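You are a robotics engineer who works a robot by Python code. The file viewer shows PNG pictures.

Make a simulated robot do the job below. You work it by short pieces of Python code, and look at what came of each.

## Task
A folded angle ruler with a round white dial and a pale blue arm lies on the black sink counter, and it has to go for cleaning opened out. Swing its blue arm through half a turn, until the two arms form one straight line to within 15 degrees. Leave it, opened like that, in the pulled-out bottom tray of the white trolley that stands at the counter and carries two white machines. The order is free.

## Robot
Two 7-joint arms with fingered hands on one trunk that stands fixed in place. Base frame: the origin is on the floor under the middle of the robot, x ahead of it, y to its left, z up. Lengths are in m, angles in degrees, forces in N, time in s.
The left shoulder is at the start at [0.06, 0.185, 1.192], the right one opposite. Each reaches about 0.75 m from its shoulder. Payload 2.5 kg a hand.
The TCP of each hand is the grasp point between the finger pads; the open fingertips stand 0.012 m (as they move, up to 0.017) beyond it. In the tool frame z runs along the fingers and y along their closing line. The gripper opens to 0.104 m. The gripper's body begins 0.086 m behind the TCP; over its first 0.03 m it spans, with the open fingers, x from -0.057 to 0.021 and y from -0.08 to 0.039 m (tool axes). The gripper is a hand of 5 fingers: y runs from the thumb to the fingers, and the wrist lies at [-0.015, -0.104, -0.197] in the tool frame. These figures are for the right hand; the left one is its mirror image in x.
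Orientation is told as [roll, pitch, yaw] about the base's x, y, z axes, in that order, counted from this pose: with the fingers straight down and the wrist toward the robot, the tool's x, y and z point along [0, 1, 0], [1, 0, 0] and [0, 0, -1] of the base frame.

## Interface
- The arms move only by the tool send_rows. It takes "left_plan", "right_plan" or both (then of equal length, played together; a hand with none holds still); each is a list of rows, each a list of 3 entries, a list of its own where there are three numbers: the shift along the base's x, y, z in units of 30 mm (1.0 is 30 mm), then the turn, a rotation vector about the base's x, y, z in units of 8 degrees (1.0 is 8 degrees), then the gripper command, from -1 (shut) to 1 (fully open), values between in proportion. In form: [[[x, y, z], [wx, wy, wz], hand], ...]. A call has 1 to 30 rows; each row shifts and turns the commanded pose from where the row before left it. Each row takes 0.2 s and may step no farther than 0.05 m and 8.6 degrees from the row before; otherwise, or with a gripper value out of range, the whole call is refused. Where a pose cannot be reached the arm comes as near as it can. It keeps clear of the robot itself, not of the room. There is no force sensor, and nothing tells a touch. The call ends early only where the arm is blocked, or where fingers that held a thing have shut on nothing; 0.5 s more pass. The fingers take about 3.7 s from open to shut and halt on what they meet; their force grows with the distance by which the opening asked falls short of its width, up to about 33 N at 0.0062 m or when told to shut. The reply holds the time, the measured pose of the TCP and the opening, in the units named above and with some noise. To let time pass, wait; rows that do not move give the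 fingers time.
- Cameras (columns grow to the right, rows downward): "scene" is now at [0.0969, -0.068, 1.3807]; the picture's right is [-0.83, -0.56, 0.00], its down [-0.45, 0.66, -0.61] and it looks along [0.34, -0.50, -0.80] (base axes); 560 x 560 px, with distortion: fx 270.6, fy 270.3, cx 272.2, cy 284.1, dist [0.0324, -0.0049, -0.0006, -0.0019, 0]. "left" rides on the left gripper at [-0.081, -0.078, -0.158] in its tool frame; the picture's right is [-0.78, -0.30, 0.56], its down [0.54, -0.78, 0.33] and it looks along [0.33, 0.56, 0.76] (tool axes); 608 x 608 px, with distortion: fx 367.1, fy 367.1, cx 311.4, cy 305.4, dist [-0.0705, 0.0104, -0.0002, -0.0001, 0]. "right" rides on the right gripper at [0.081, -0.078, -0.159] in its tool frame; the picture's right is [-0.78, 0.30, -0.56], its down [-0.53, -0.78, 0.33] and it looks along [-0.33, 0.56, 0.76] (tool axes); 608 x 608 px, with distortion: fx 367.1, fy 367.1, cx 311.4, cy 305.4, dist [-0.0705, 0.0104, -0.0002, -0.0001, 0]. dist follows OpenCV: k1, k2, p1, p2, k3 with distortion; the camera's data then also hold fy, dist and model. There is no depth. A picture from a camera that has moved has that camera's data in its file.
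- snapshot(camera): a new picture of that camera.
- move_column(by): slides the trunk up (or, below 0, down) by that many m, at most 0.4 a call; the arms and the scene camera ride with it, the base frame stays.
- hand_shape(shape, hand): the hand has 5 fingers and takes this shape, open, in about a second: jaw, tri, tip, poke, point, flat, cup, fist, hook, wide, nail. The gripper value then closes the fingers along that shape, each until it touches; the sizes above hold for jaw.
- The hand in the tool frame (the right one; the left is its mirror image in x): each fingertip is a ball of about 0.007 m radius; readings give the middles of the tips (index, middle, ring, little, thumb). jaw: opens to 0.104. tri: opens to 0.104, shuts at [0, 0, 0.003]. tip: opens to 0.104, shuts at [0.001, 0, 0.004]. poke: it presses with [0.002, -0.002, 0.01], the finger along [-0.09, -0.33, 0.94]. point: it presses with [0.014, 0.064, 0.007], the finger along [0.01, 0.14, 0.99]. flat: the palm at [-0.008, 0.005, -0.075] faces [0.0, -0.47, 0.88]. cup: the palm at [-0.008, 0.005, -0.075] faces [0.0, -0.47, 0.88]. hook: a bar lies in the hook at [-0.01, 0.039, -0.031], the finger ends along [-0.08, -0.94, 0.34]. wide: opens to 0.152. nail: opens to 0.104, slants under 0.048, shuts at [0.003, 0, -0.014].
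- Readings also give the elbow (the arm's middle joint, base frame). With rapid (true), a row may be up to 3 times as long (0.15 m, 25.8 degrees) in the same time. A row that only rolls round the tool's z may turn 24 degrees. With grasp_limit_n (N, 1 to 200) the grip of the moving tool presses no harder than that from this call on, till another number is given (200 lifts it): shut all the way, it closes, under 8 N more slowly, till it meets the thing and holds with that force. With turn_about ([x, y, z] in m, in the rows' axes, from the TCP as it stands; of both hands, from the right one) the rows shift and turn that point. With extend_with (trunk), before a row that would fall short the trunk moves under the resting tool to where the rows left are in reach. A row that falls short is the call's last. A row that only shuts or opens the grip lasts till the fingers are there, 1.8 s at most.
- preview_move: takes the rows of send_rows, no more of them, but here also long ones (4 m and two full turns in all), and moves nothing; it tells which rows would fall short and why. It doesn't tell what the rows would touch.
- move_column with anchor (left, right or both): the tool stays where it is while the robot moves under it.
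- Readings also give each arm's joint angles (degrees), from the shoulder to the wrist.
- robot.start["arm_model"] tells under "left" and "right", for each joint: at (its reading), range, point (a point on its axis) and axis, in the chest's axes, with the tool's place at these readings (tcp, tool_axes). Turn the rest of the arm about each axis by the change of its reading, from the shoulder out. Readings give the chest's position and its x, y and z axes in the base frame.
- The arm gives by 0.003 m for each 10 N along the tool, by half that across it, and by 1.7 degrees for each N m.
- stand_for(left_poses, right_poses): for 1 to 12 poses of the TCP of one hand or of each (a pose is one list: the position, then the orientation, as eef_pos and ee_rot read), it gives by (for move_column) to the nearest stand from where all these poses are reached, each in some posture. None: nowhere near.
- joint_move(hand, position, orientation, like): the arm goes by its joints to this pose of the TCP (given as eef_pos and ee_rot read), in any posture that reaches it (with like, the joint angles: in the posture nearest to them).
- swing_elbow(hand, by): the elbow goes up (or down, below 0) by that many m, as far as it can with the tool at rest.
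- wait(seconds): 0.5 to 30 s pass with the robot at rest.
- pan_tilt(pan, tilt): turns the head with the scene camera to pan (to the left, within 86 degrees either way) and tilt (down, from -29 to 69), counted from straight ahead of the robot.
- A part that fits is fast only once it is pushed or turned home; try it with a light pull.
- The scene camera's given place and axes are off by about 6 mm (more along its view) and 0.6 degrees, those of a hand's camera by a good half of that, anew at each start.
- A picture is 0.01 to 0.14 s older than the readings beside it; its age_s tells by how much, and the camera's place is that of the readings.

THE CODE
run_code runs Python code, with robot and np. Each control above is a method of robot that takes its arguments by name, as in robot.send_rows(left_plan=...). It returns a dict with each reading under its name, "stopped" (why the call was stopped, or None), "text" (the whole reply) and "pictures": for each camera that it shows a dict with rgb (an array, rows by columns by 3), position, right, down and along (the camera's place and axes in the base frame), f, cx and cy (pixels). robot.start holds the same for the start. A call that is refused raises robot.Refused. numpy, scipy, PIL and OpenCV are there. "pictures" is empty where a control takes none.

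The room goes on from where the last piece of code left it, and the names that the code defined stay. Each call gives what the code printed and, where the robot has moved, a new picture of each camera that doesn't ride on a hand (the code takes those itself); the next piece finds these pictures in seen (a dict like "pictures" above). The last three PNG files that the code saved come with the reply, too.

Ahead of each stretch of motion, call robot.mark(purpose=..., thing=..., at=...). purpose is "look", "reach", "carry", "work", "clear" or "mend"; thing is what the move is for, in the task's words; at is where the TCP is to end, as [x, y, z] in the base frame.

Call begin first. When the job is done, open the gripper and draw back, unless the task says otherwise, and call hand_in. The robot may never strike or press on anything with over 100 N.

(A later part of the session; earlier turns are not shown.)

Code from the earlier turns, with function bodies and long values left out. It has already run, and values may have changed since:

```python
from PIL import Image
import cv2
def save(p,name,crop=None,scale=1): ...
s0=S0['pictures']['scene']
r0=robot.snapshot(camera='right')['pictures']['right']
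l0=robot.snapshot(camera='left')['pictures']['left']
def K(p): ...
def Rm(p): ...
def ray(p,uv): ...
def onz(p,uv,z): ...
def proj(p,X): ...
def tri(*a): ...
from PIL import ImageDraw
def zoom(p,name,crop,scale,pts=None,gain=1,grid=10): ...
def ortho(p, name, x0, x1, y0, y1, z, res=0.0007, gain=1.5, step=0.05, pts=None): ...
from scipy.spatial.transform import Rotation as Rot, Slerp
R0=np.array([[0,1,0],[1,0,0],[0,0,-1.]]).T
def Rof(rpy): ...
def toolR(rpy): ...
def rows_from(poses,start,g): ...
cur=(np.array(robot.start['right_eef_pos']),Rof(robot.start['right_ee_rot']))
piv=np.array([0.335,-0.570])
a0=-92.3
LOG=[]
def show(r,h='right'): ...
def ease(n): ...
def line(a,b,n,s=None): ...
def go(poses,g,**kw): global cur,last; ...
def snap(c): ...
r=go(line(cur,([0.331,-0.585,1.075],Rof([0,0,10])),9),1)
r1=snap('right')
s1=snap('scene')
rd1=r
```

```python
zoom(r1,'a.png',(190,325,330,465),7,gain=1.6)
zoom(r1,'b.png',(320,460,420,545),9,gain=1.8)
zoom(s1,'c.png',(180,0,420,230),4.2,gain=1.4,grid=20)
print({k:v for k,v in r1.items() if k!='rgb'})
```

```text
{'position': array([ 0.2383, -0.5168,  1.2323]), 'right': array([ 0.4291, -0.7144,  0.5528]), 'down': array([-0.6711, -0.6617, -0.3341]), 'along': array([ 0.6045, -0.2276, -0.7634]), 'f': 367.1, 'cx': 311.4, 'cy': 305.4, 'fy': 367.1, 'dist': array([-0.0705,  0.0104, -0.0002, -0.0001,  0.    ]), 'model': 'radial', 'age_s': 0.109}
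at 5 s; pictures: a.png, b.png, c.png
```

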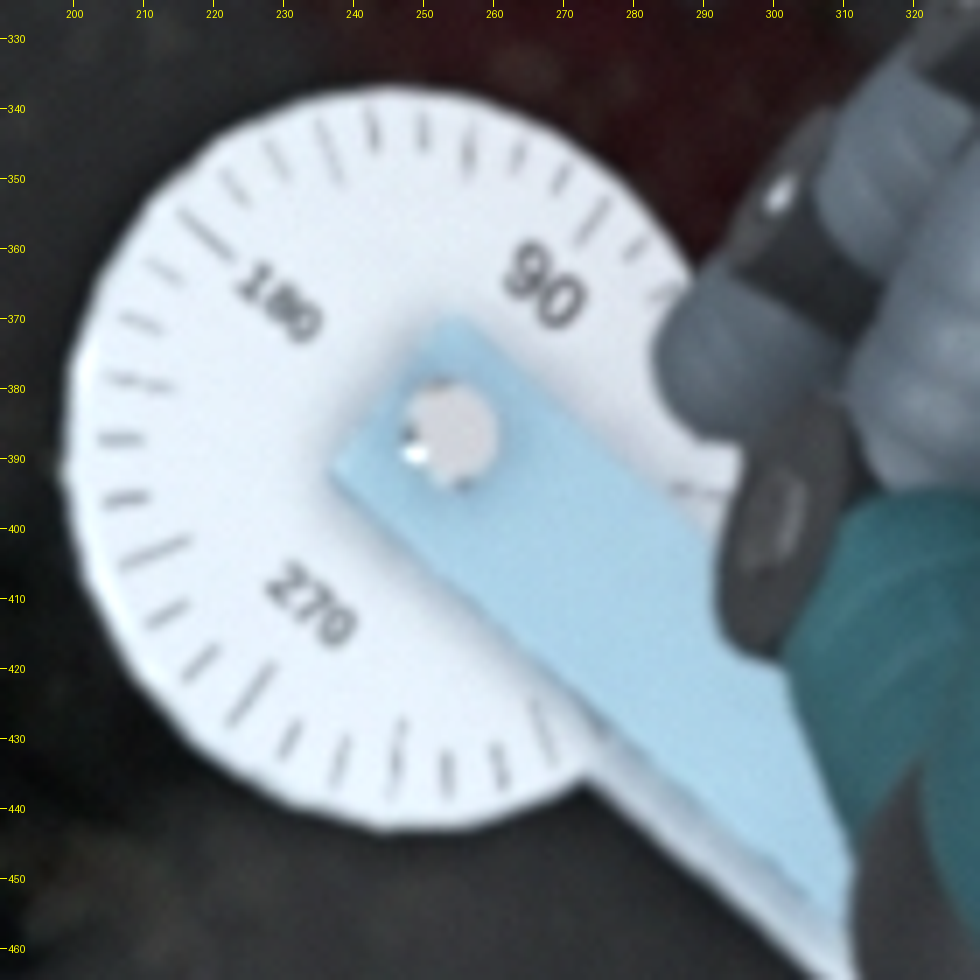

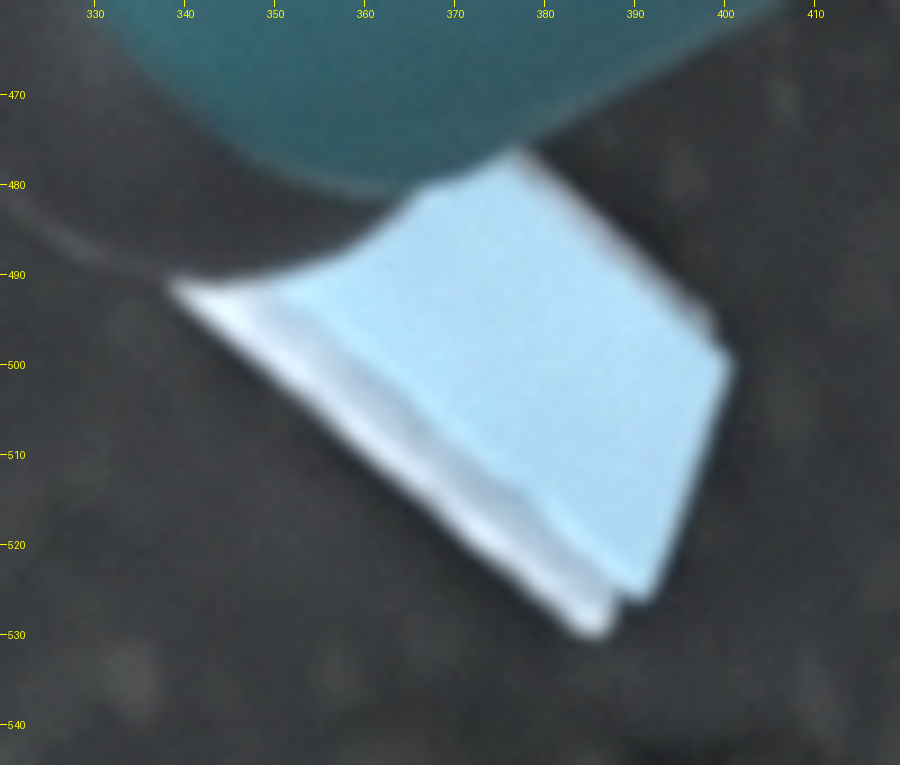

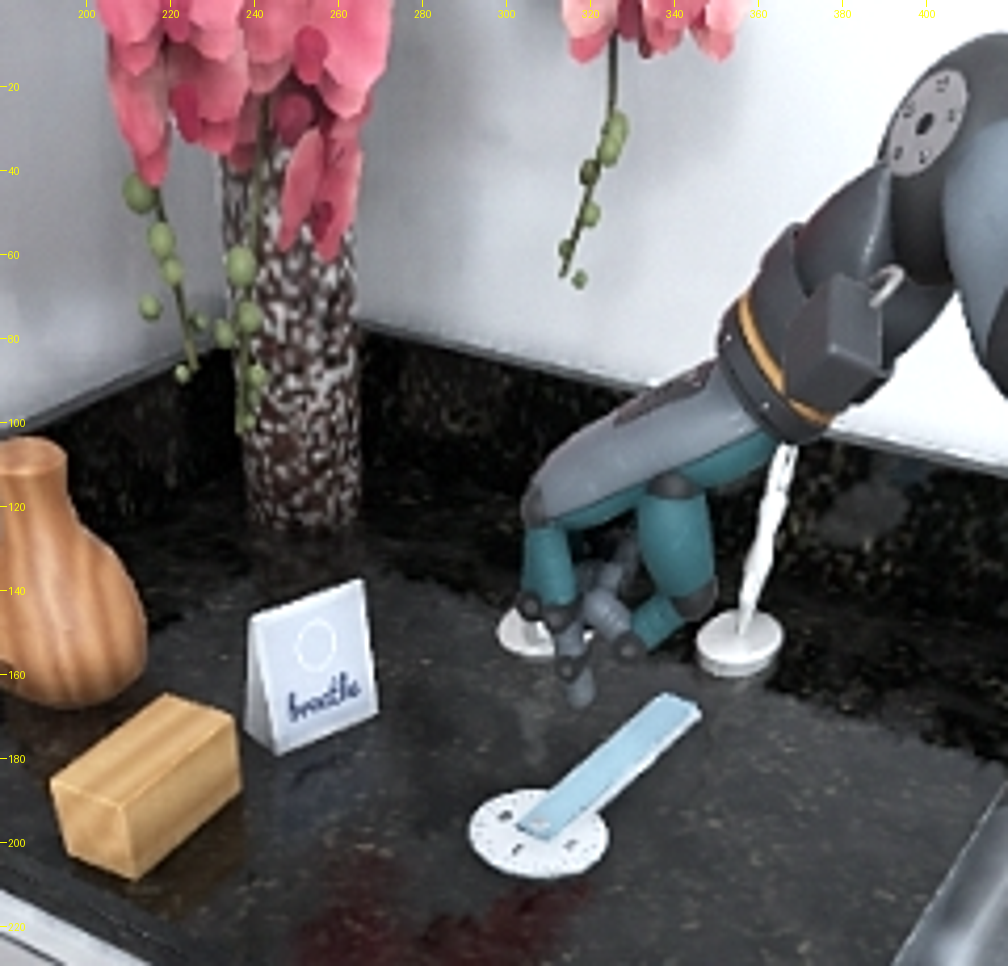

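```python
from scipy.optimize import least_squares
def f16(u,v,s=1.6): return ((u+.5)/s-.5,(v+.5)/s-.5)
def f15(u,v): return f16(u,v,1.5)
PIC={'s0':s0,'s1':s1,'r0':r0,'r1':r1,'l0':l0}
OBS={
'piv':{'s0':(308.2,195.2),'r1':(254,386.6)},
'bt+':{'s0':(338,164.3),'r0':(445,498),'r1':(401,499.7)},
'bt-':{'s0':(345,167),'r0':(442.5,515.5),'r1':(392,525.5)},
'wt-':{'s0':(346.5,169.8),'r0':(439,519.8),'r1':(386,530.8)},
'blk1':{'s0':(211.6,208.7),'r0':(286,275),'r1':f16(341,231)},
'blk2':{'s0':(237,186.3),'r1':f16(470,346)},
'sign':{'s0':(245.3,179),'r0':(368,328),'r1':f16(518,387)},
'bsp':{'s0':(103.5,135.5),'r0':(372,111),'r1':f16(589,13)},
'vase':{'s0':(185.4,108),'r0':(450,206),'r1':f16(720,160)},
'bud1':{'s0':(215,73),'r0':(517,236),'r1':f16(862,181)},
'bud2':{'s0':(223,88.5),'r0':(501,256),'r1':f16(826,248)},
'90':{'s0':(299.8,193.6),'r1':(267,365.3)},
'180':{'s0':(302.6,201.6),'r1':(229.3,367.7)},
'270':{'s0':(315.3,200.7),'r1':(233.7,411)},
'knob':{'s0':(88,299),'l0':f15(598,378),'r0':f15(141,187)},
'bbtn':{'s0':(25,348),'l0':f15(490,450),'r0':f15(10,98)},
'trayNR':{'s0':(256,396.5),'r0':f15(103,629)},
'trayNL':{'s0':(178,512.5),'l0':f15(683,737)},
}
def tipw(r,i=0,h='right'): return np.array(r[h+'_eef_pos'])+toolR(r[h+'_ee_rot'])@np.array(r[h+'_fingertips'][i])
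KNOWN=[('r1',tipw(rd1),(295.5,375.5),2.0),('s1',tipw(rd1),(317.5,164),1.0)]
def corr(p,c):
    q=dict(p);R=Rm(p); q['position']=np.array(p['position'])+R@c[:3]
    R2=R@Rot.from_rotvec(c[3:]).as_matrix(); q['right'],q['down'],q['along']=R2.T; return q
def BA():
    names=list(OBS)
    X0=np.array([tri(*[(PIC[k],uv) for k,uv in OBS[n].items()])[0] for n in names])
    def res(x,detail=False):
        C={'s':x[:6],'r':x[6:12],'l':x[12:18]};X=x[18:].reshape(-1,3)
        P={k:corr(p,C[k[0]]) for k,p in PIC.items()};out=[]
        for n,Xi in zip(names,X):
            e=[(proj(P[k],Xi)[0]-uv) for k,uv in OBS[n].items()]
            if detail: print(n,Xi,np.round(np.ravel(e),1))
            out+=list(np.ravel(e)/0.6)
        for k,Xk,uv,sg in KNOWN:
            e=proj(P[k],Xk)[0]-uv; out+=list(e/sg)
            if detail: print('known',k,e)
        out+=list(C['s']/([.004,.004,.007]+[.006]*3))+list(C['r']/([.002,.002,.004]+[.0035]*3))+list(C['l']/([.002,.002,.004]+[.0035]*3))
        return np.array(out)
    so=least_squares(res,np.r_[np.zeros(18),X0.ravel()],x_scale=0.003,loss='soft_l1',f_scale=2)
    res(so.x,True); print(so.x[:18].reshape(3,6))
    sd=np.sqrt(np.diag(np.linalg.inv(so.jac.T@so.jac))); print('sd piv',sd[18:21])
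    return {'s':so.x[:6],'r':so.x[6:12],'l':so.x[12:18]},dict(zip(names,so.x[18:].reshape(-1,3)))
CAL,PT=BA()
o,d=ray(s1,(314,65)); print([o+d*t for t in (0.6,0.7,0.8,0.9)])
print('vase base',onz(s1,(252,123),0.992),'sign far corner',onz(corr(s1,CAL['s']),(269.6,169),0.992))
```

```text
piv [ 0.3472 -0.5894  0.9835] [-0.2 -0.1 -0.   0. ]
bt+ [ 0.3505 -0.7592  0.9824] [-0.4 -0.2  0.1 -0.1 -0.1  0.2]
bt- [ 0.3277 -0.7589  0.9815] [ 0.2 -0.   0.  -0.1 -0.   0. ]
wt- [ 0.3225 -0.7593  0.9761] [ 0.  -0.4 -0.  -0.5 -0.1  0.3]
blk1 [ 0.5143 -0.4248  0.974 ] [-0.4  0.3 -0.2  0.8  0.4 -0.3]
blk2 [ 0.518  -0.528   0.9761] [ 0.2  0.3  0.1 -0.1]
sign [ 0.5221 -0.5687  0.9754] [ 0.4 -0.1  0.3 -0.5 -0.3  0.2]
bsp [ 0.8286 -0.4135  1.0574] [ 0.2  0.4 -1.1  0.2  1.3 -0.3]
vase [ 0.6902 -0.5651  1.1026] [-0.   0.5 -1.   0.3  1.1 -0.2]
bud1 [ 0.6257 -0.6184  1.1709] [ 0.4 -0.2 -0.6 -0.2  0.3  0.1]
bud2 [ 0.6288 -0.6399  1.1355] [-0.   0.1 -0.1  0.1  0.1 -0. ]
90 [ 0.3704 -0.5902  0.9783] [-0. -0. -0.  0.]
180 [ 0.3487 -0.5666  0.9782] [-0. -0. -0.  0.]
270 [ 0.3253 -0.5885  0.9769] [ 0.1  0.1  0.  -0. ]
knob [ 0.5844 -0.1169  0.9132] [-0.4  0.3  0.2 -0.9 -0.6  0.4]
bbtn [0.5906 0.0074 0.9038] [-0.2 -0.4 -0.1  1.   0.4  0. ]
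trayNR [ 0.3221 -0.2831  0.2196] [-0.4 -0.1  0.   0.2]
trayNL [0.3272 0.1481 0.1754] [ 0.4 -0.1 -0.3  0. ]
known r1 [ 1.8215 -1.8264]
known s1 [-0.0416 -0.865 ]
[[-0.0039 -0.0001  0.0026 -0.0042  0.0024 -0.003 ]
 [ 0.0057 -0.0017 -0.0039  0.0053 -0.0038  0.0019]
 [-0.0002 -0.0004 -0.0034  0.0006 -0.0027  0.0006]]
sd piv [0.0018 0.0015 0.003 ]
[array([ 0.3614, -0.5872,  1.2344]), array([ 0.4054, -0.6737,  1.21  ]), array([ 0.4495, -0.7601,  1.1856]), array([ 0.4935, -0.8465,  1.1613])]
vase base [ 0.684  -0.8218  0.992 ] sign far corner [ 0.4809 -0.6197  0.992 ]
at 5 s; pictures: none, as the robot has not moved
```

```python
for n in ['piv','bt+','bt-','blk1','sign','bsp']:
    ks=list(OBS[n])
    for i in range(len(ks)):
        for j in range(i):
            X,e=tri((PIC[ks[i]],OBS[n][ks[i]]),(PIC[ks[j]],OBS[n][ks[j]])); print(n,ks[i],ks[j],X,round(e[0],4))
def circ(p,X,rad=0.007):
    d=X-p['position'];d/=np.linalg.norm(d);a=np.cross(d,[0,0,1]);a/=np.linalg.norm(a);b=np.cross(d,a)
    return list(proj(p,np.array([X+rad*(a*np.cos(t)+b*np.sin(t)) for t in np.linspace(0,2*np.pi,16,endpoint=False)])))
st=robot.start
zoom(r0,'a.png',(220,250,400,530),4,pts=sum([circ(r0,tipw(st,i)) for i in range(5)],[]),gain=1.8,grid=20)
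zoom(r1,'b.png',(265,335,355,425),9,pts=sum([circ(r1,tipw(rd1,i)) for i in (0,4)],[]),gain=1.8)
zoom(s0,'c1.png',(230,110,340,185),8,pts=sum([circ(s0,tipw(st,i)) for i in range(5)],[]),gain=1.8)
zoom(s1,'c2.png',(270,120,380,175),8,pts=sum([circ(s1,tipw(rd1,i)) for i in (0,4)],[]),gain=1.8)
def vstack(names,out):
    ims=[Image.open(n) for n in names];W=max(i.width for i in ims);im=Image.new('RGB',(W,sum(i.height for i in ims)));y=0
    for i in ims: im.paste(i,(0,y));y+=i.height
    im.save(out)
vstack(['c1.png','c2.png'],'c.png')
for n in 'abc': Image.open(n+'.png').save(n+'_.png')
```

```text
piv r1 s0 [ 0.3403 -0.585   0.9918] 0.0011
bt+ r0 s0 [ 0.3373 -0.7294  1.0032] 0.0019
bt+ r1 s0 [ 0.3385 -0.7375  0.9997] 0.0001
bt+ r1 r0 [ 0.3458 -0.7536  0.9826] 0.0002
bt- r0 s0 [ 0.3165 -0.7288  1.0026] 0.0015
bt- r1 s0 [ 0.3178 -0.7374  0.9987] 0.0001
bt- r1 r0 [ 0.3232 -0.753   0.9821] 0.0001
blk1 r0 s0 [ 0.4985 -0.4182  0.9893] 0.0019
blk1 r1 s0 [ 0.5084 -0.4274  0.9761] 0.0044
blk1 r1 r0 [ 0.5131 -0.4252  0.9663] 0.0007
sign r0 s0 [ 0.5012 -0.5508  0.9951] 0.0029
sign r1 s0 [ 0.516  -0.5677  0.9787] 0.0042
sign r1 r0 [ 0.5176 -0.5685  0.9709] 0.0004
bsp r0 s0 [ 0.8155 -0.4125  1.063 ] 0.0058
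bsp r1 s0 [ 0.8254 -0.4152  1.0564] 0.008
bsp r1 r0 [ 0.824  -0.4145  1.0505] 0.002
at 5 s; pictures: a_.png, b_.png, c_.png
```

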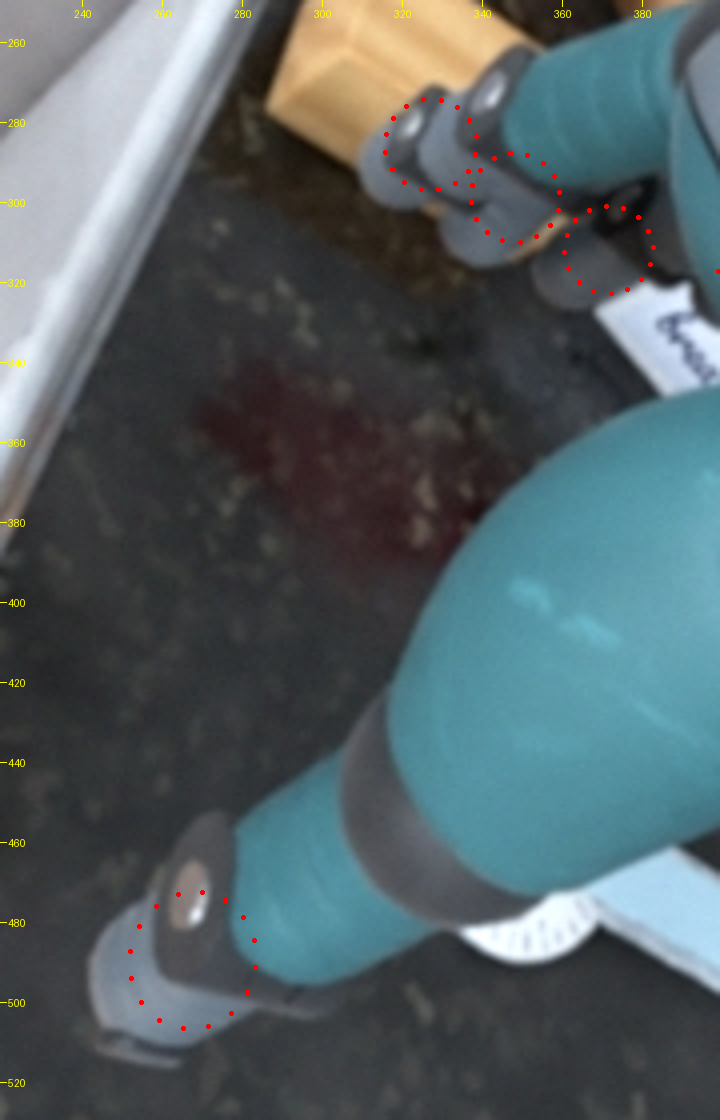

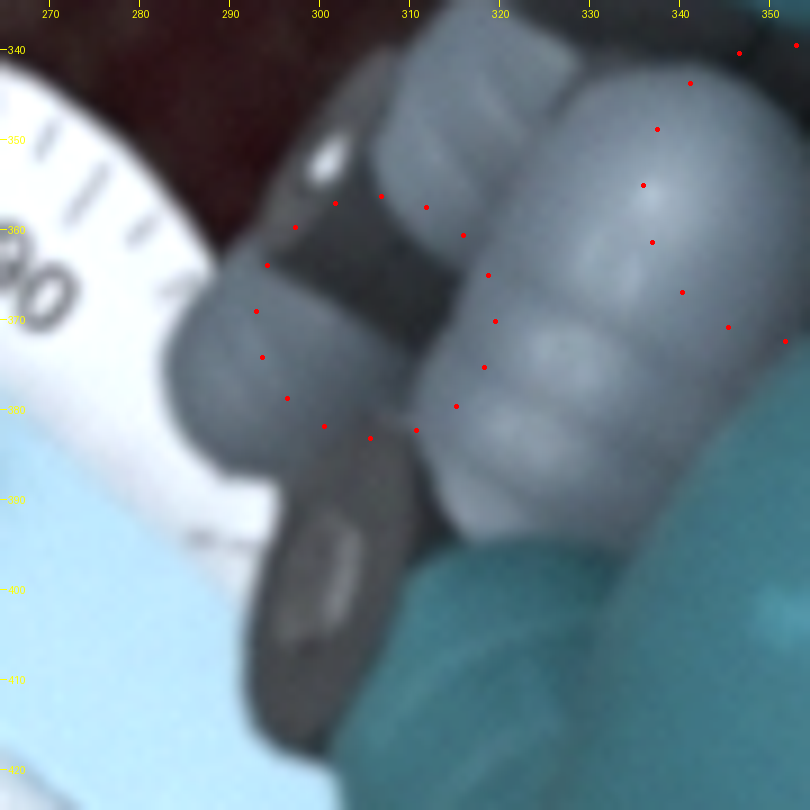

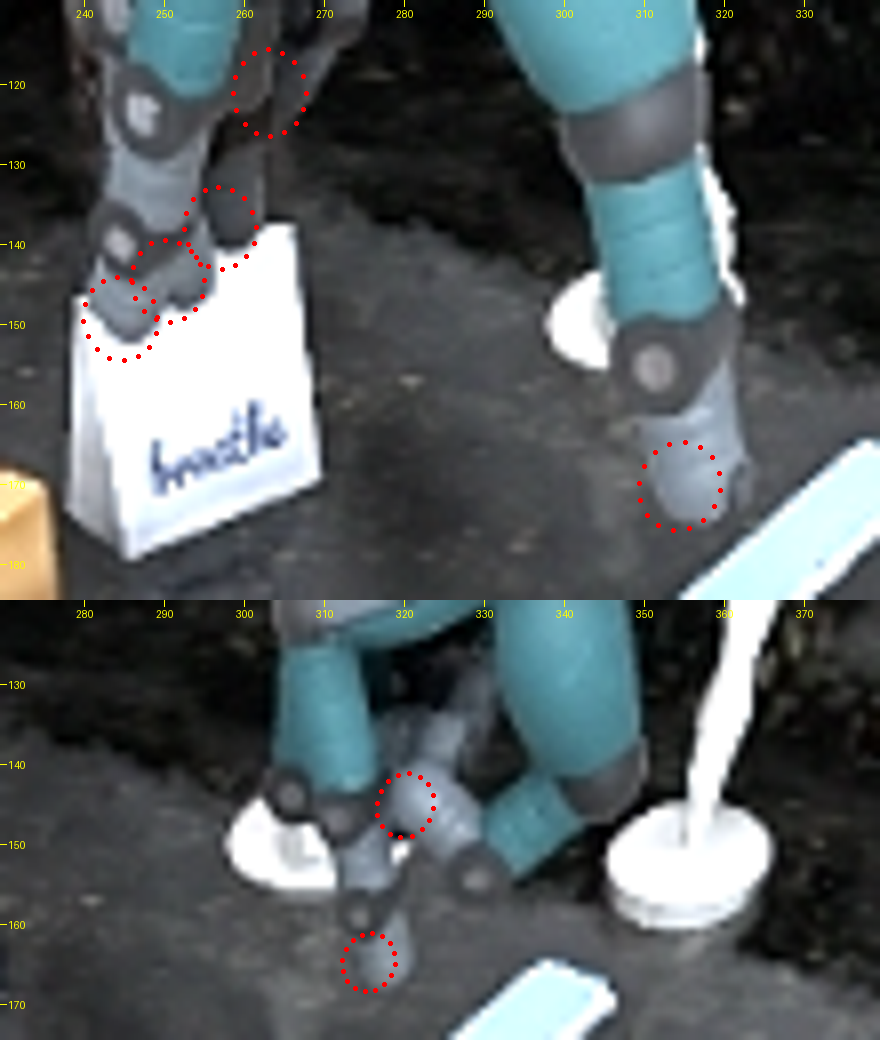

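```python
KNOWN=[('r1',tipw(rd1),(295.5,375.5),3.0),('s1',tipw(rd1),(317.5,163.8),1.0),('s0',tipw(st,4),(316,169.3),1.5),('s0',tipw(st,0),(245,147.3),1.5),('r0',tipw(st,4),(257.5,493),4.),('r0',tipw(st,0),(320.5,290),3.)]
OBS['stem2']={'s0':(236.5,102.5),'r1':f16(793,307)}
OBS['bud3']={'s0':(237,62.5),'r1':f16(930,240),'r0':(546.5,267.5)}
CAL,PT=BA()
cs=lambda p:corr(p,CAL['s']); cr=lambda p:corr(p,CAL['r'])
o,d=ray(cs(s1),(314,65))
for t in (0.6,0.7,0.8,0.9,1.0): print(t,o+d*t,proj(cr(r0),o+d*t),proj(cr(r1),o+d*t))
print('vase base',onz(cs(s1),(252,123),0.975),'sign far corner',onz(cs(s1),(269.6,169),0.975),'stand',onz(cs(s1),(307,150),0.985))
def arc(piv,p0,r0_,angs):
    return [(np.r_[piv[:2],0]+Rof([0,0,a]).apply(np.array(p0)-np.r_[piv[:2],0]),Rof([0,0,a])*r0_) for a in angs]
for y0 in (-130,-140,-150):
    P=[(np.array([0.34,-0.60,1.05]),Rof([0,0,y0/2])),(np.array([0.346,-0.623,1.025]),Rof([0,0,y0])),(np.array([0.346,-0.623,0.99]),Rof([0,0,y0])),(np.array([0.311,-0.59,0.99]),Rof([0,0,y0]))]
    P+=arc(np.array([0.312,-0.556]),P[-1][0],P[-1][1],np.arange(10,181,10))
    print(y0,robot.preview_move(right_plan=rows_from(P,cur,1))['text'])
ortho(cr(r1),'a.png',0.28,0.42,-0.78,-0.53,0.982,res=0.00025,step=0.02)
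```

```text
piv [ 0.3466 -0.5893  0.9836] [-0.2 -0.1 -0.   0.1]
bt+ [ 0.3502 -0.7596  0.9817] [-0.3 -0.2  0.1 -0.2 -0.2  0.2]
bt- [ 0.3273 -0.7593  0.9808] [ 0.2  0.   0.  -0.1 -0.   0. ]
wt- [ 0.3221 -0.7597  0.9753] [ 0.1 -0.4 -0.  -0.6 -0.2  0.3]
blk1 [ 0.5137 -0.4246  0.9739] [-0.5  0.3 -0.1  0.8  0.3 -0.3]
blk2 [ 0.5173 -0.5279  0.9761] [ 0.2  0.3  0.1 -0.1]
sign [ 0.5216 -0.5686  0.9751] [ 0.4 -0.1  0.3 -0.5 -0.3  0.2]
bsp [ 0.8281 -0.4133  1.0573] [ 0.1  0.4 -1.1  0.2  1.3 -0.3]
vase [ 0.6897 -0.565   1.1024] [-0.1  0.4 -1.   0.4  1.  -0.2]
bud1 [ 0.6252 -0.6184  1.1706] [ 0.4 -0.3 -0.6 -0.2  0.2  0.1]
bud2 [ 0.6283 -0.6398  1.1352] [-0.1 -0.  -0.1  0.1  0.1 -0. ]
90 [ 0.3698 -0.5901  0.9783] [-0. -0. -0.  0.]
180 [ 0.348  -0.5665  0.9782] [-0.1 -0.  -0.   0. ]
270 [ 0.3247 -0.5883  0.977 ] [ 0.1  0.   0.  -0. ]
knob [ 0.5838 -0.1167  0.9132] [-0.5  0.3  0.3 -0.9 -0.6  0.3]
bbtn [0.5901 0.0078 0.9036] [-0.2 -0.4 -0.1  1.   0.4  0. ]
trayNR [ 0.3218 -0.2826  0.2159] [-0.4 -0.1  0.   0.2]
trayNL [0.3268 0.1508 0.1683] [ 0.4 -0.1 -0.4  0. ]
stem2 [ 0.5986 -0.65    1.1095] [ 0.  0.  0. -0.]
bud3 [ 0.5904 -0.6553  1.1856] [ 0.2  0.3  0.3 -0.  -0.4 -0.2]
known r1 [ 2.5291 -2.5848]
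known s1 [-0.3474 -0.7715]
known s0 [ 0.5744 -0.7015]
known s0 [ 1.0432 -0.1424]
known r0 [ 1.4132 -2.8589]
known r0 [-0.6539  0.2273]
[[-0.0021 -0.001   0.0024 -0.006   0.0007 -0.0036]
 [ 0.0053 -0.0014 -0.0041  0.0054 -0.004   0.0021]
 [-0.0001 -0.0001 -0.0034  0.0003 -0.0029  0.0011]]
sd piv [0.0016 0.0014 0.0027]
0.6 [ 0.3648 -0.5868  1.2298] [[576.7873 412.6084]] [[653.1524 179.389 ]]
0.7 [ 0.4089 -0.673   1.2049] [[589.1484 410.4499]] [[660.0371 305.1295]]
0.8 [ 0.453  -0.7592  1.18  ] [[596.9614 409.0758]] [[661.5122 359.4682]]
0.9 [ 0.4972 -0.8454  1.1551] [[602.3459 408.1244]] [[661.9453 389.5401]]
1.0 [ 0.5413 -0.9316  1.1302] [[606.2818 407.4269]] [[662.0829 408.5933]]
vase base [ 0.7012 -0.8384  0.975 ] sign far corner [ 0.4967 -0.6434  0.975 ] stand [ 0.4543 -0.7719  0.985 ]
-130 every row is in reach
right fingertips at the last pose, as now bent (base frame): [[0.309, -0.517, 0.987], [0.315, -0.529, 1.037], [0.326, -0.541, 1.045], [0.334, -0.55, 1.051], [0.304, -0.518, 1.031]]
-140 every row is in reach
right fingertips at the last pose, as now bent (base frame): [[0.31, -0.517, 0.987], [0.314, -0.529, 1.037], [0.322, -0.543, 1.045], [0.328, -0.554, 1.051], [0.305, -0.517, 1.031]]
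-150 every row is in reach
right fingertips at the last pose, as now bent (base frame): [[0.31, -0.517, 0.987], [0.312, -0.53, 1.037], [0.317, -0.545, 1.045], [0.322, -0.556, 1.051], [0.305, -0.516, 1.031]]
at 5 s; pictures: scene, a.png
```

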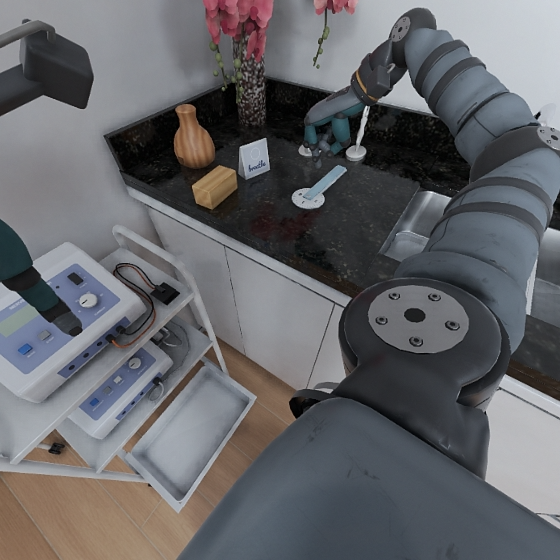

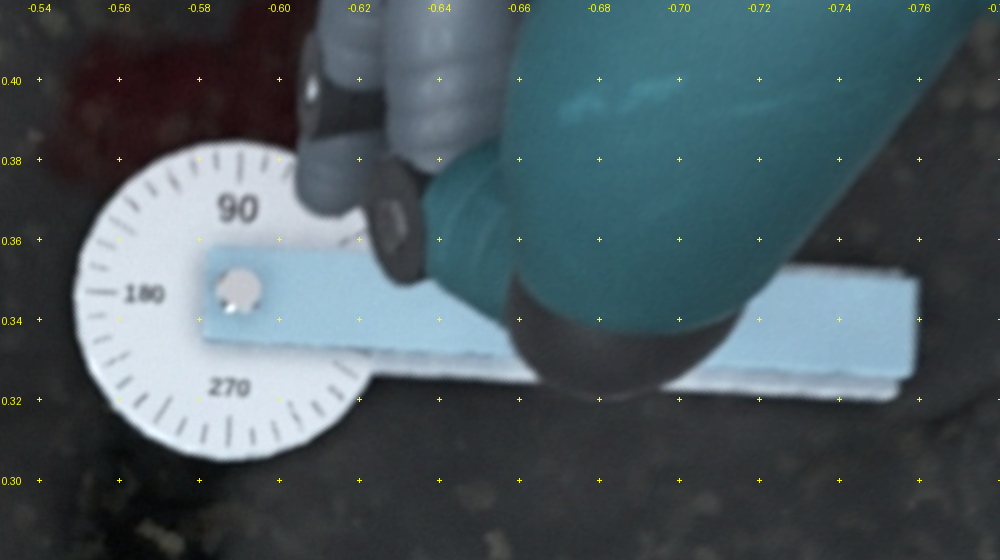

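```python
robot.mark(purpose='reach',thing='blue arm of the angle ruler',at=[0.3444,-0.6185,0.99])
r=go(line(cur,([0.3444,-0.6185,1.015],Rof([0,0,-140])),24),1)
r2=snap('right'); s2=snap('scene'); rd2=r
zoom(r2,'a.png',(0,0,608,608),1.6,gain=1.3,grid=50,pts=proj(cr(r2),np.array([PT[k] for k in ('piv','bt+','bt-','wt-','90','180','270')])))
zoom(s2,'b.png',(270,130,370,220),9,gain=1.3)
```

```text
t 9.8 stopped None pos [0.3431, -0.6162, 1.0162] rot [-0.3, 0.0, -139.9] gap 0.0001 
 joints [74.9, 65.7, -54.0, 47.7, 33.9, -116.2, 105.6] elbow [0.183, -0.4228, 1.1717] chest [0.0044, -0.0033, 1.1914] 
 tips [[0.0026, 0.0013, 0.0024], [-0.0089, -0.004, -0.0468], [-0.0251, -0.0066, -0.0553], [-0.0373, -0.0092, -0.0609], [0.0055, -0.0033, -0.0405]]
 cmd [ 0.3444 -0.6185  1.015 ] [   0.    0. -140.] err [-0.0013  0.0023  0.0012]
at 10 s; pictures: scene, a.png, b.png
```

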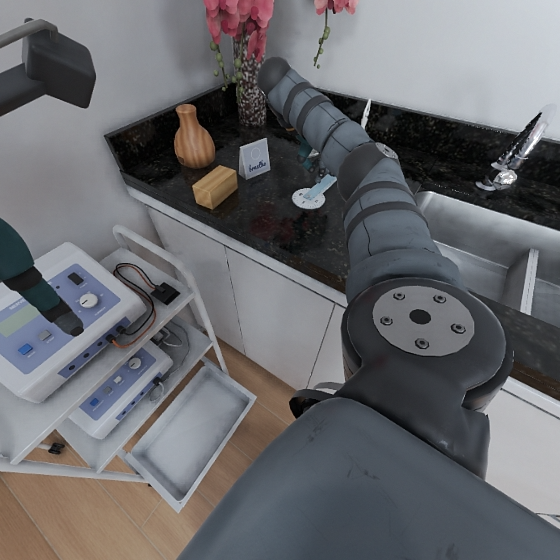

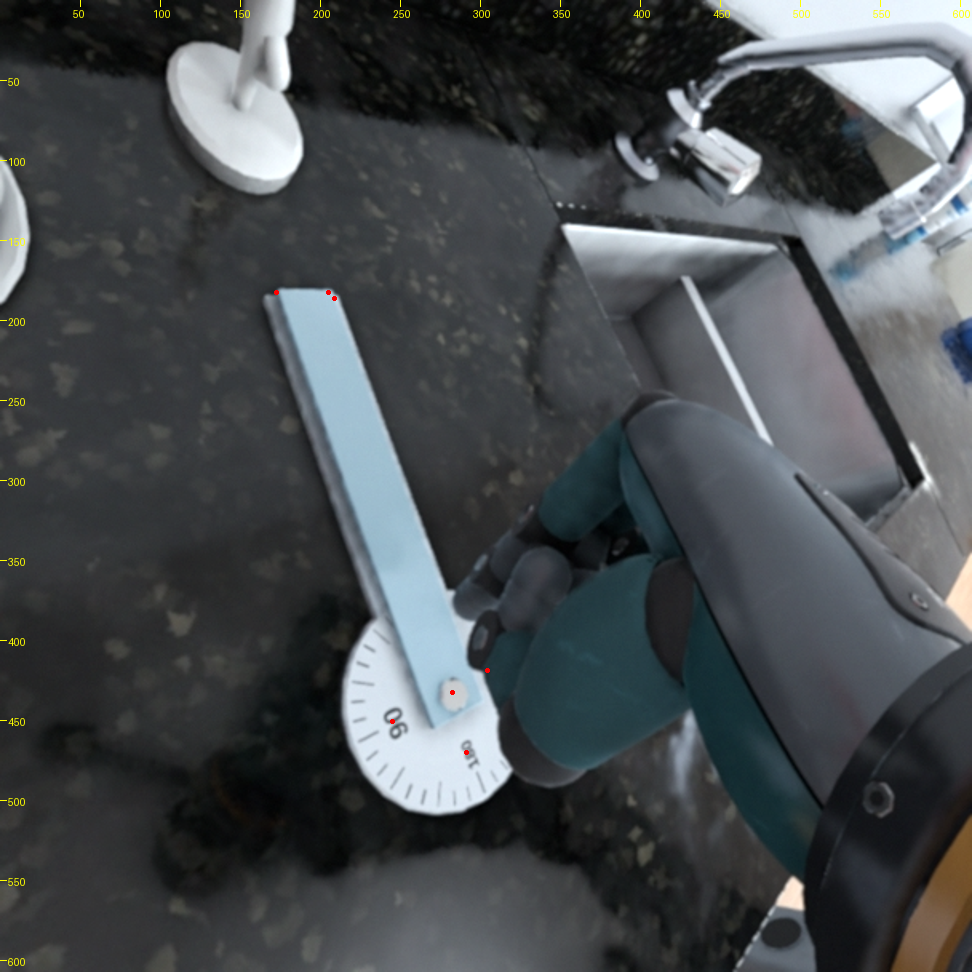

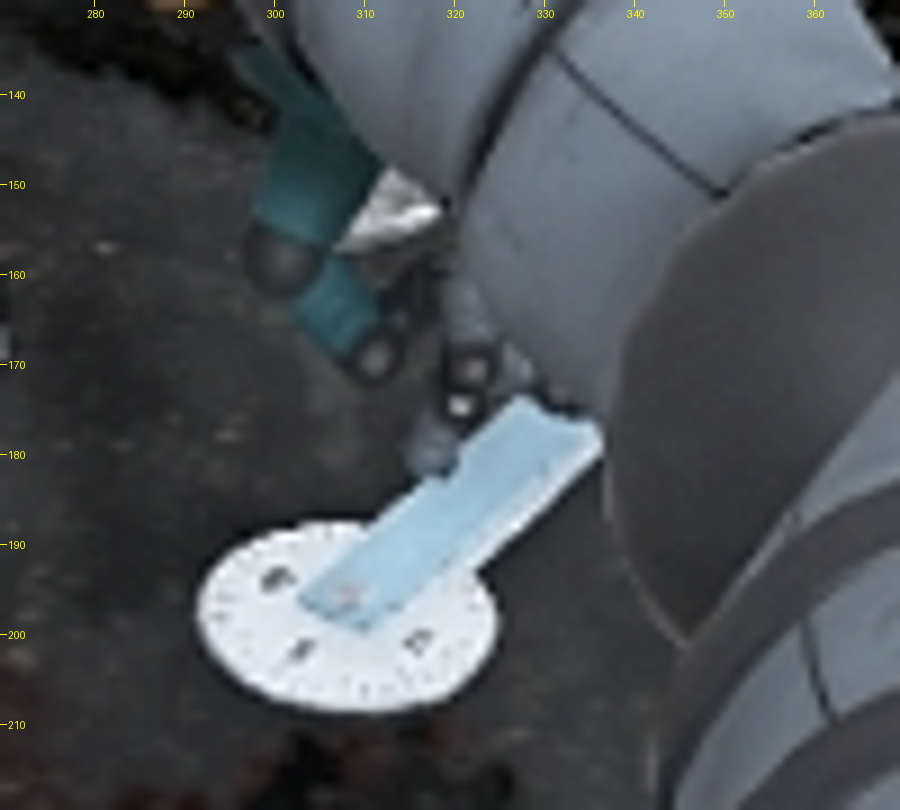

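```python
zoom(r2,'a.png',(150,165,230,225),12,gain=1.1)
zoom(r2,'b.png',(205,355,335,520),6.5,gain=1.0)
```

```text
at 10 s; pictures: a.png, b.png
```

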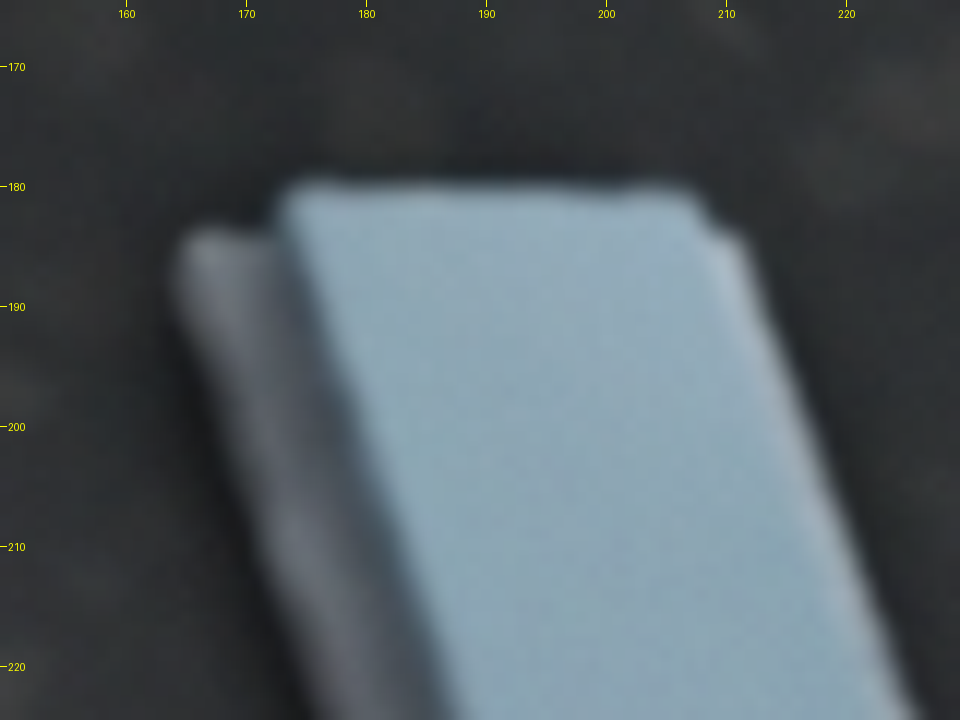

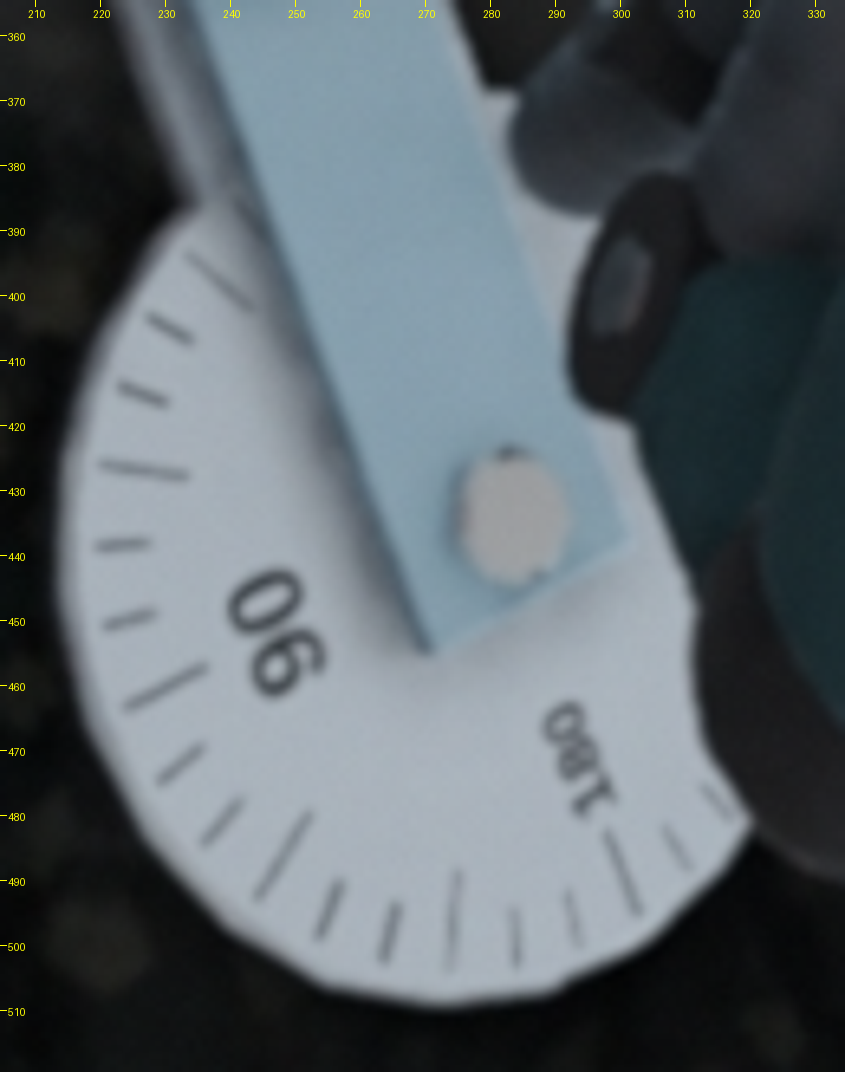

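```python
PIC.update(r2=r2,s2=s2)
OBS['piv']['r2']=(283.7,434); OBS['bt+']['r2']=(173.3,179.8); OBS['bt-']['r2']=(207.3,180); OBS['90']['r2']=(246.8,451.8); OBS['180']['r2']=(293.3,471.5)
OBS['wt-']={'r0':(439.3,519.3),'r1':(386.6,530),'r2':(211.2,183.5)}
OBS['wt+']={'r1':(398.3,494.8),'r2':(164.7,183.5)}
OBS['br+']={'r1':(254.3,368.8),'r2':(271.3,455.3)}
OBS['br-']={'r1':(236.8,391),'r2':(301.7,437.7)}
OBS['t90o']={'r1':(276.3,352.7),'r2':(223.5,463.8)}
OBS['t180o']={'r1':(215,354.3),'r2':(303,495.5)}
KNOWN.append(('s2',tipw(rd2),(317.7,179),1.0))
CAL,PT=BA()
print('white bottom corner',onz(cr(r2),(163.3,187.5),PT['wt+'][2]-0.003),PT['wt+'])
```

```text
piv [ 0.3464 -0.589   0.9856] [-0.2 -0.3 -0.3 -0.3 -0.  -0.3]
bt+ [ 0.3502 -0.758   0.9841] [-0.2 -0.4 -0.  -0.3  0.2  0.5 -0.1  0.3]
bt- [ 0.3271 -0.7566  0.9844] [ 0.3 -0.3 -0.  -0.2  0.3  0.3 -0.1  0.4]
wt- [ 0.3225 -0.7565  0.9802] [ 0.1 -0.6  0.3  0.6 -0.   0.4]
blk1 [ 0.5135 -0.4264  0.9724] [-0.5  0.4 -0.2  1.   0.4 -0.4]
blk2 [ 0.5169 -0.529   0.9752] [ 0.3  0.4  0.1 -0.1]
sign [ 0.5211 -0.5695  0.9746] [ 0.4 -0.1  0.1 -0.4 -0.2  0.1]
bsp [ 0.8285 -0.4145  1.0538] [ 0.2  0.4 -1.3  0.2  1.5 -0.3]
vase [ 0.6899 -0.5655  1.1003] [-0.1  0.5 -1.4  0.4  1.3 -0.3]
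bud1 [ 0.6256 -0.6182  1.1687] [ 0.3 -0.1 -1.2 -0.1  0.5  0. ]
bud2 [ 0.6284 -0.6397  1.1337] [-0.1  0.  -0.6  0.1  0.4 -0.1]
90 [ 0.3691 -0.5898  0.9806] [ 0.1 -0.3 -0.2 -0.2 -0.1 -0.2]
180 [ 0.3476 -0.5664  0.9808] [ 0.  -0.5 -0.3 -0.3 -0.1 -0.3]
270 [ 0.3251 -0.5886  0.9781] [-0. -0. -0.  0.]
knob [ 0.5839 -0.1195  0.9096] [-0.4  0.2  0.2 -0.8 -0.5  0.3]
bbtn [0.5912 0.0057 0.8983] [-0.2 -0.3  0.1  0.9  0.4 -0.1]
trayNR [ 0.3207 -0.2887  0.2061] [-0.5 -0.1  0.   0.3]
trayNL [0.3243 0.1479 0.1563] [ 0.3 -0.1 -0.3  0. ]
stem2 [ 0.5987 -0.6498  1.108 ] [ 0.   0.2  0.1 -0. ]
bud3 [ 0.591 -0.655  1.184] [ 0.2  0.5  0.8 -0.  -1.  -0.1]
wt+ [ 0.3545 -0.7582  0.9797] [ 0.8  0.5 -0.1  0.7]
br+ [ 0.3581 -0.5819  0.9844] [-0.1 -0.2 -0.  -0.2]
br- [ 0.3357 -0.5809  0.9844] [ 0.2  0.5 -0.   0.4]
t90o [ 0.3834 -0.5905  0.9804] [-0.2 -0.5 -0.  -0.3]
t180o [ 0.3483 -0.5518  0.9817] [-0.1 -0.4 -0.  -0.3]
known r1 [ 2.2855 -1.586 ]
known s1 [-0.2284 -0.4064]
known s0 [ 0.682  -0.0758]
known s0 [ 0.7252 -0.2006]
known r0 [0.3427 0.0748]
known r0 [-0.4441 -0.0043]
known s2 [-0.6431 -0.3382]
[[-0.0017 -0.0032  0.0053 -0.007   0.0027 -0.0089]
 [ 0.0047 -0.0023 -0.0014  0.0011 -0.0014 -0.002 ]
 [ 0.0017 -0.0002 -0.0038  0.0001  0.0008  0.0005]]
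sd piv [0.0003 0.0003 0.0013]
white bottom corner [ 0.3547 -0.7578  0.9767] [ 0.3545 -0.7582  0.9797]
at 10 s; pictures: none, as the robot has not moved
```

```python
print(tipw(rd2))
r=go(line(cur,([0.3454,-0.6213,0.990],cur[1]),5,s=[.3,.6,.8,.93,1]),1)
print('tip',tipw(r))
r3=snap('right'); s3=snap('scene'); rd3=r
zoom(r3,'a.png',(150,110,400,480),2.8,gain=1.3,grid=20,pts=proj(cr(r3),np.array([PT[k] for k in ('piv','bt+','bt-','wt-','wt+','90','180','270')])))
```

```text
[ 0.3438 -0.619   1.0138]
t 11.1 stopped None pos [0.3426, -0.6209, 0.9919] rot [-0.1, -0.2, -140.0] gap 0.0001 
 joints [71.2, 65.0, -53.3, 45.9, 35.0, -112.6, 107.1] elbow [0.1836, -0.4255, 1.1601] chest [0.003, -0.0016, 1.1917] 
 tips [[0.0033, -0.002, 0.0022], [-0.0089, -0.004, -0.0468], [-0.0251, -0.0066, -0.0553], [-0.0373, -0.0092, -0.0609], [0.0061, -0.0034, -0.041]]
 cmd [ 0.3454 -0.6213  0.99  ] [   0.    0. -140.] err [-0.0028  0.0004  0.0019]
tip [ 0.3462 -0.6221  0.9897]
at 11 s; pictures: scene, a.png
```

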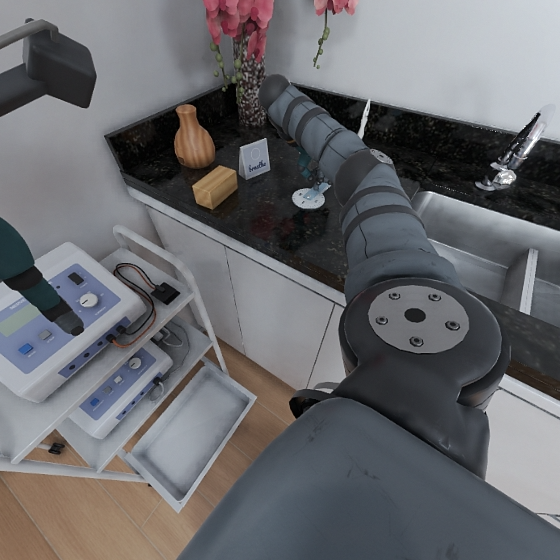

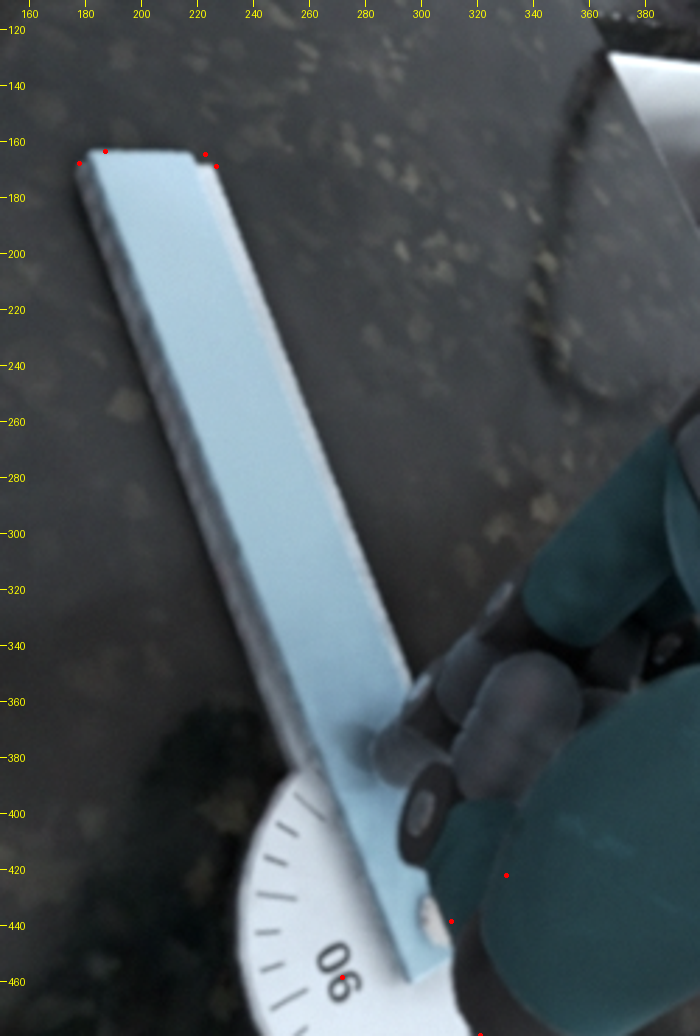

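```python
for uv in [(18,150),(12,175),(2,190)]:
    q=onz(cr(r2),uv,0.977); print('stand edge',q,np.linalg.norm(q[:2]-PT['piv'][:2]))
pc=np.array([0.3472,-0.5898])
P=arc(pc,cur[0],cur[1],54*ease(10))
robot.mark(purpose='work',thing='blue arm of the angle ruler',at=P[-1][0].tolist())
r=go(P,1)
print('tip',tipw(r))
r4=snap('right'); s4=snap('scene'); rd4=r
zoom(r4,'a.png',(0,0,608,608),1.5,gain=1.3,grid=50,pts=proj(cr(r4),np.array([PT[k] for k in ('piv','wt-','wt+','90','180','270')])))
ortho(cs(s4),'b.png',0.22,0.58,-0.85,-0.38,0.982,res=0.0005,gain=1.3,pts=[PT[k] for k in ('piv','wt-','wt+')]+[tipw(r)])
```

```text
stand edge [ 0.4262 -0.7858  0.977 ] 0.21241086262673278
stand edge [ 0.4323 -0.7704  0.977 ] 0.2006960574026893
stand edge [ 0.4384 -0.7618  0.977 ] 0.1958097437761858
t 13.6 stopped None pos [0.37, -0.6077, 0.9937] rot [0.3, -0.1, -86.3] gap 0.0001 
 joints [59.4, 86.6, -57.2, 80.5, 51.3, -84.9, 80.8] elbow [0.0921, -0.4557, 1.1852] chest [0.0028, -0.0013, 1.1916] 
 tips [[0.0009, 0.0004, 0.0027], [-0.0089, -0.004, -0.0468], [-0.0251, -0.0066, -0.0553], [-0.0373, -0.0092, -0.0609], [0.0058, -0.003, -0.0415]]
 cmd [ 0.3716 -0.6098  0.99  ] [  0.   0. -86.] err [-0.0016  0.0021  0.0037]
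tip [ 0.3709 -0.608   0.991 ]
at 14 s; pictures: scene, a.png, b.png
```

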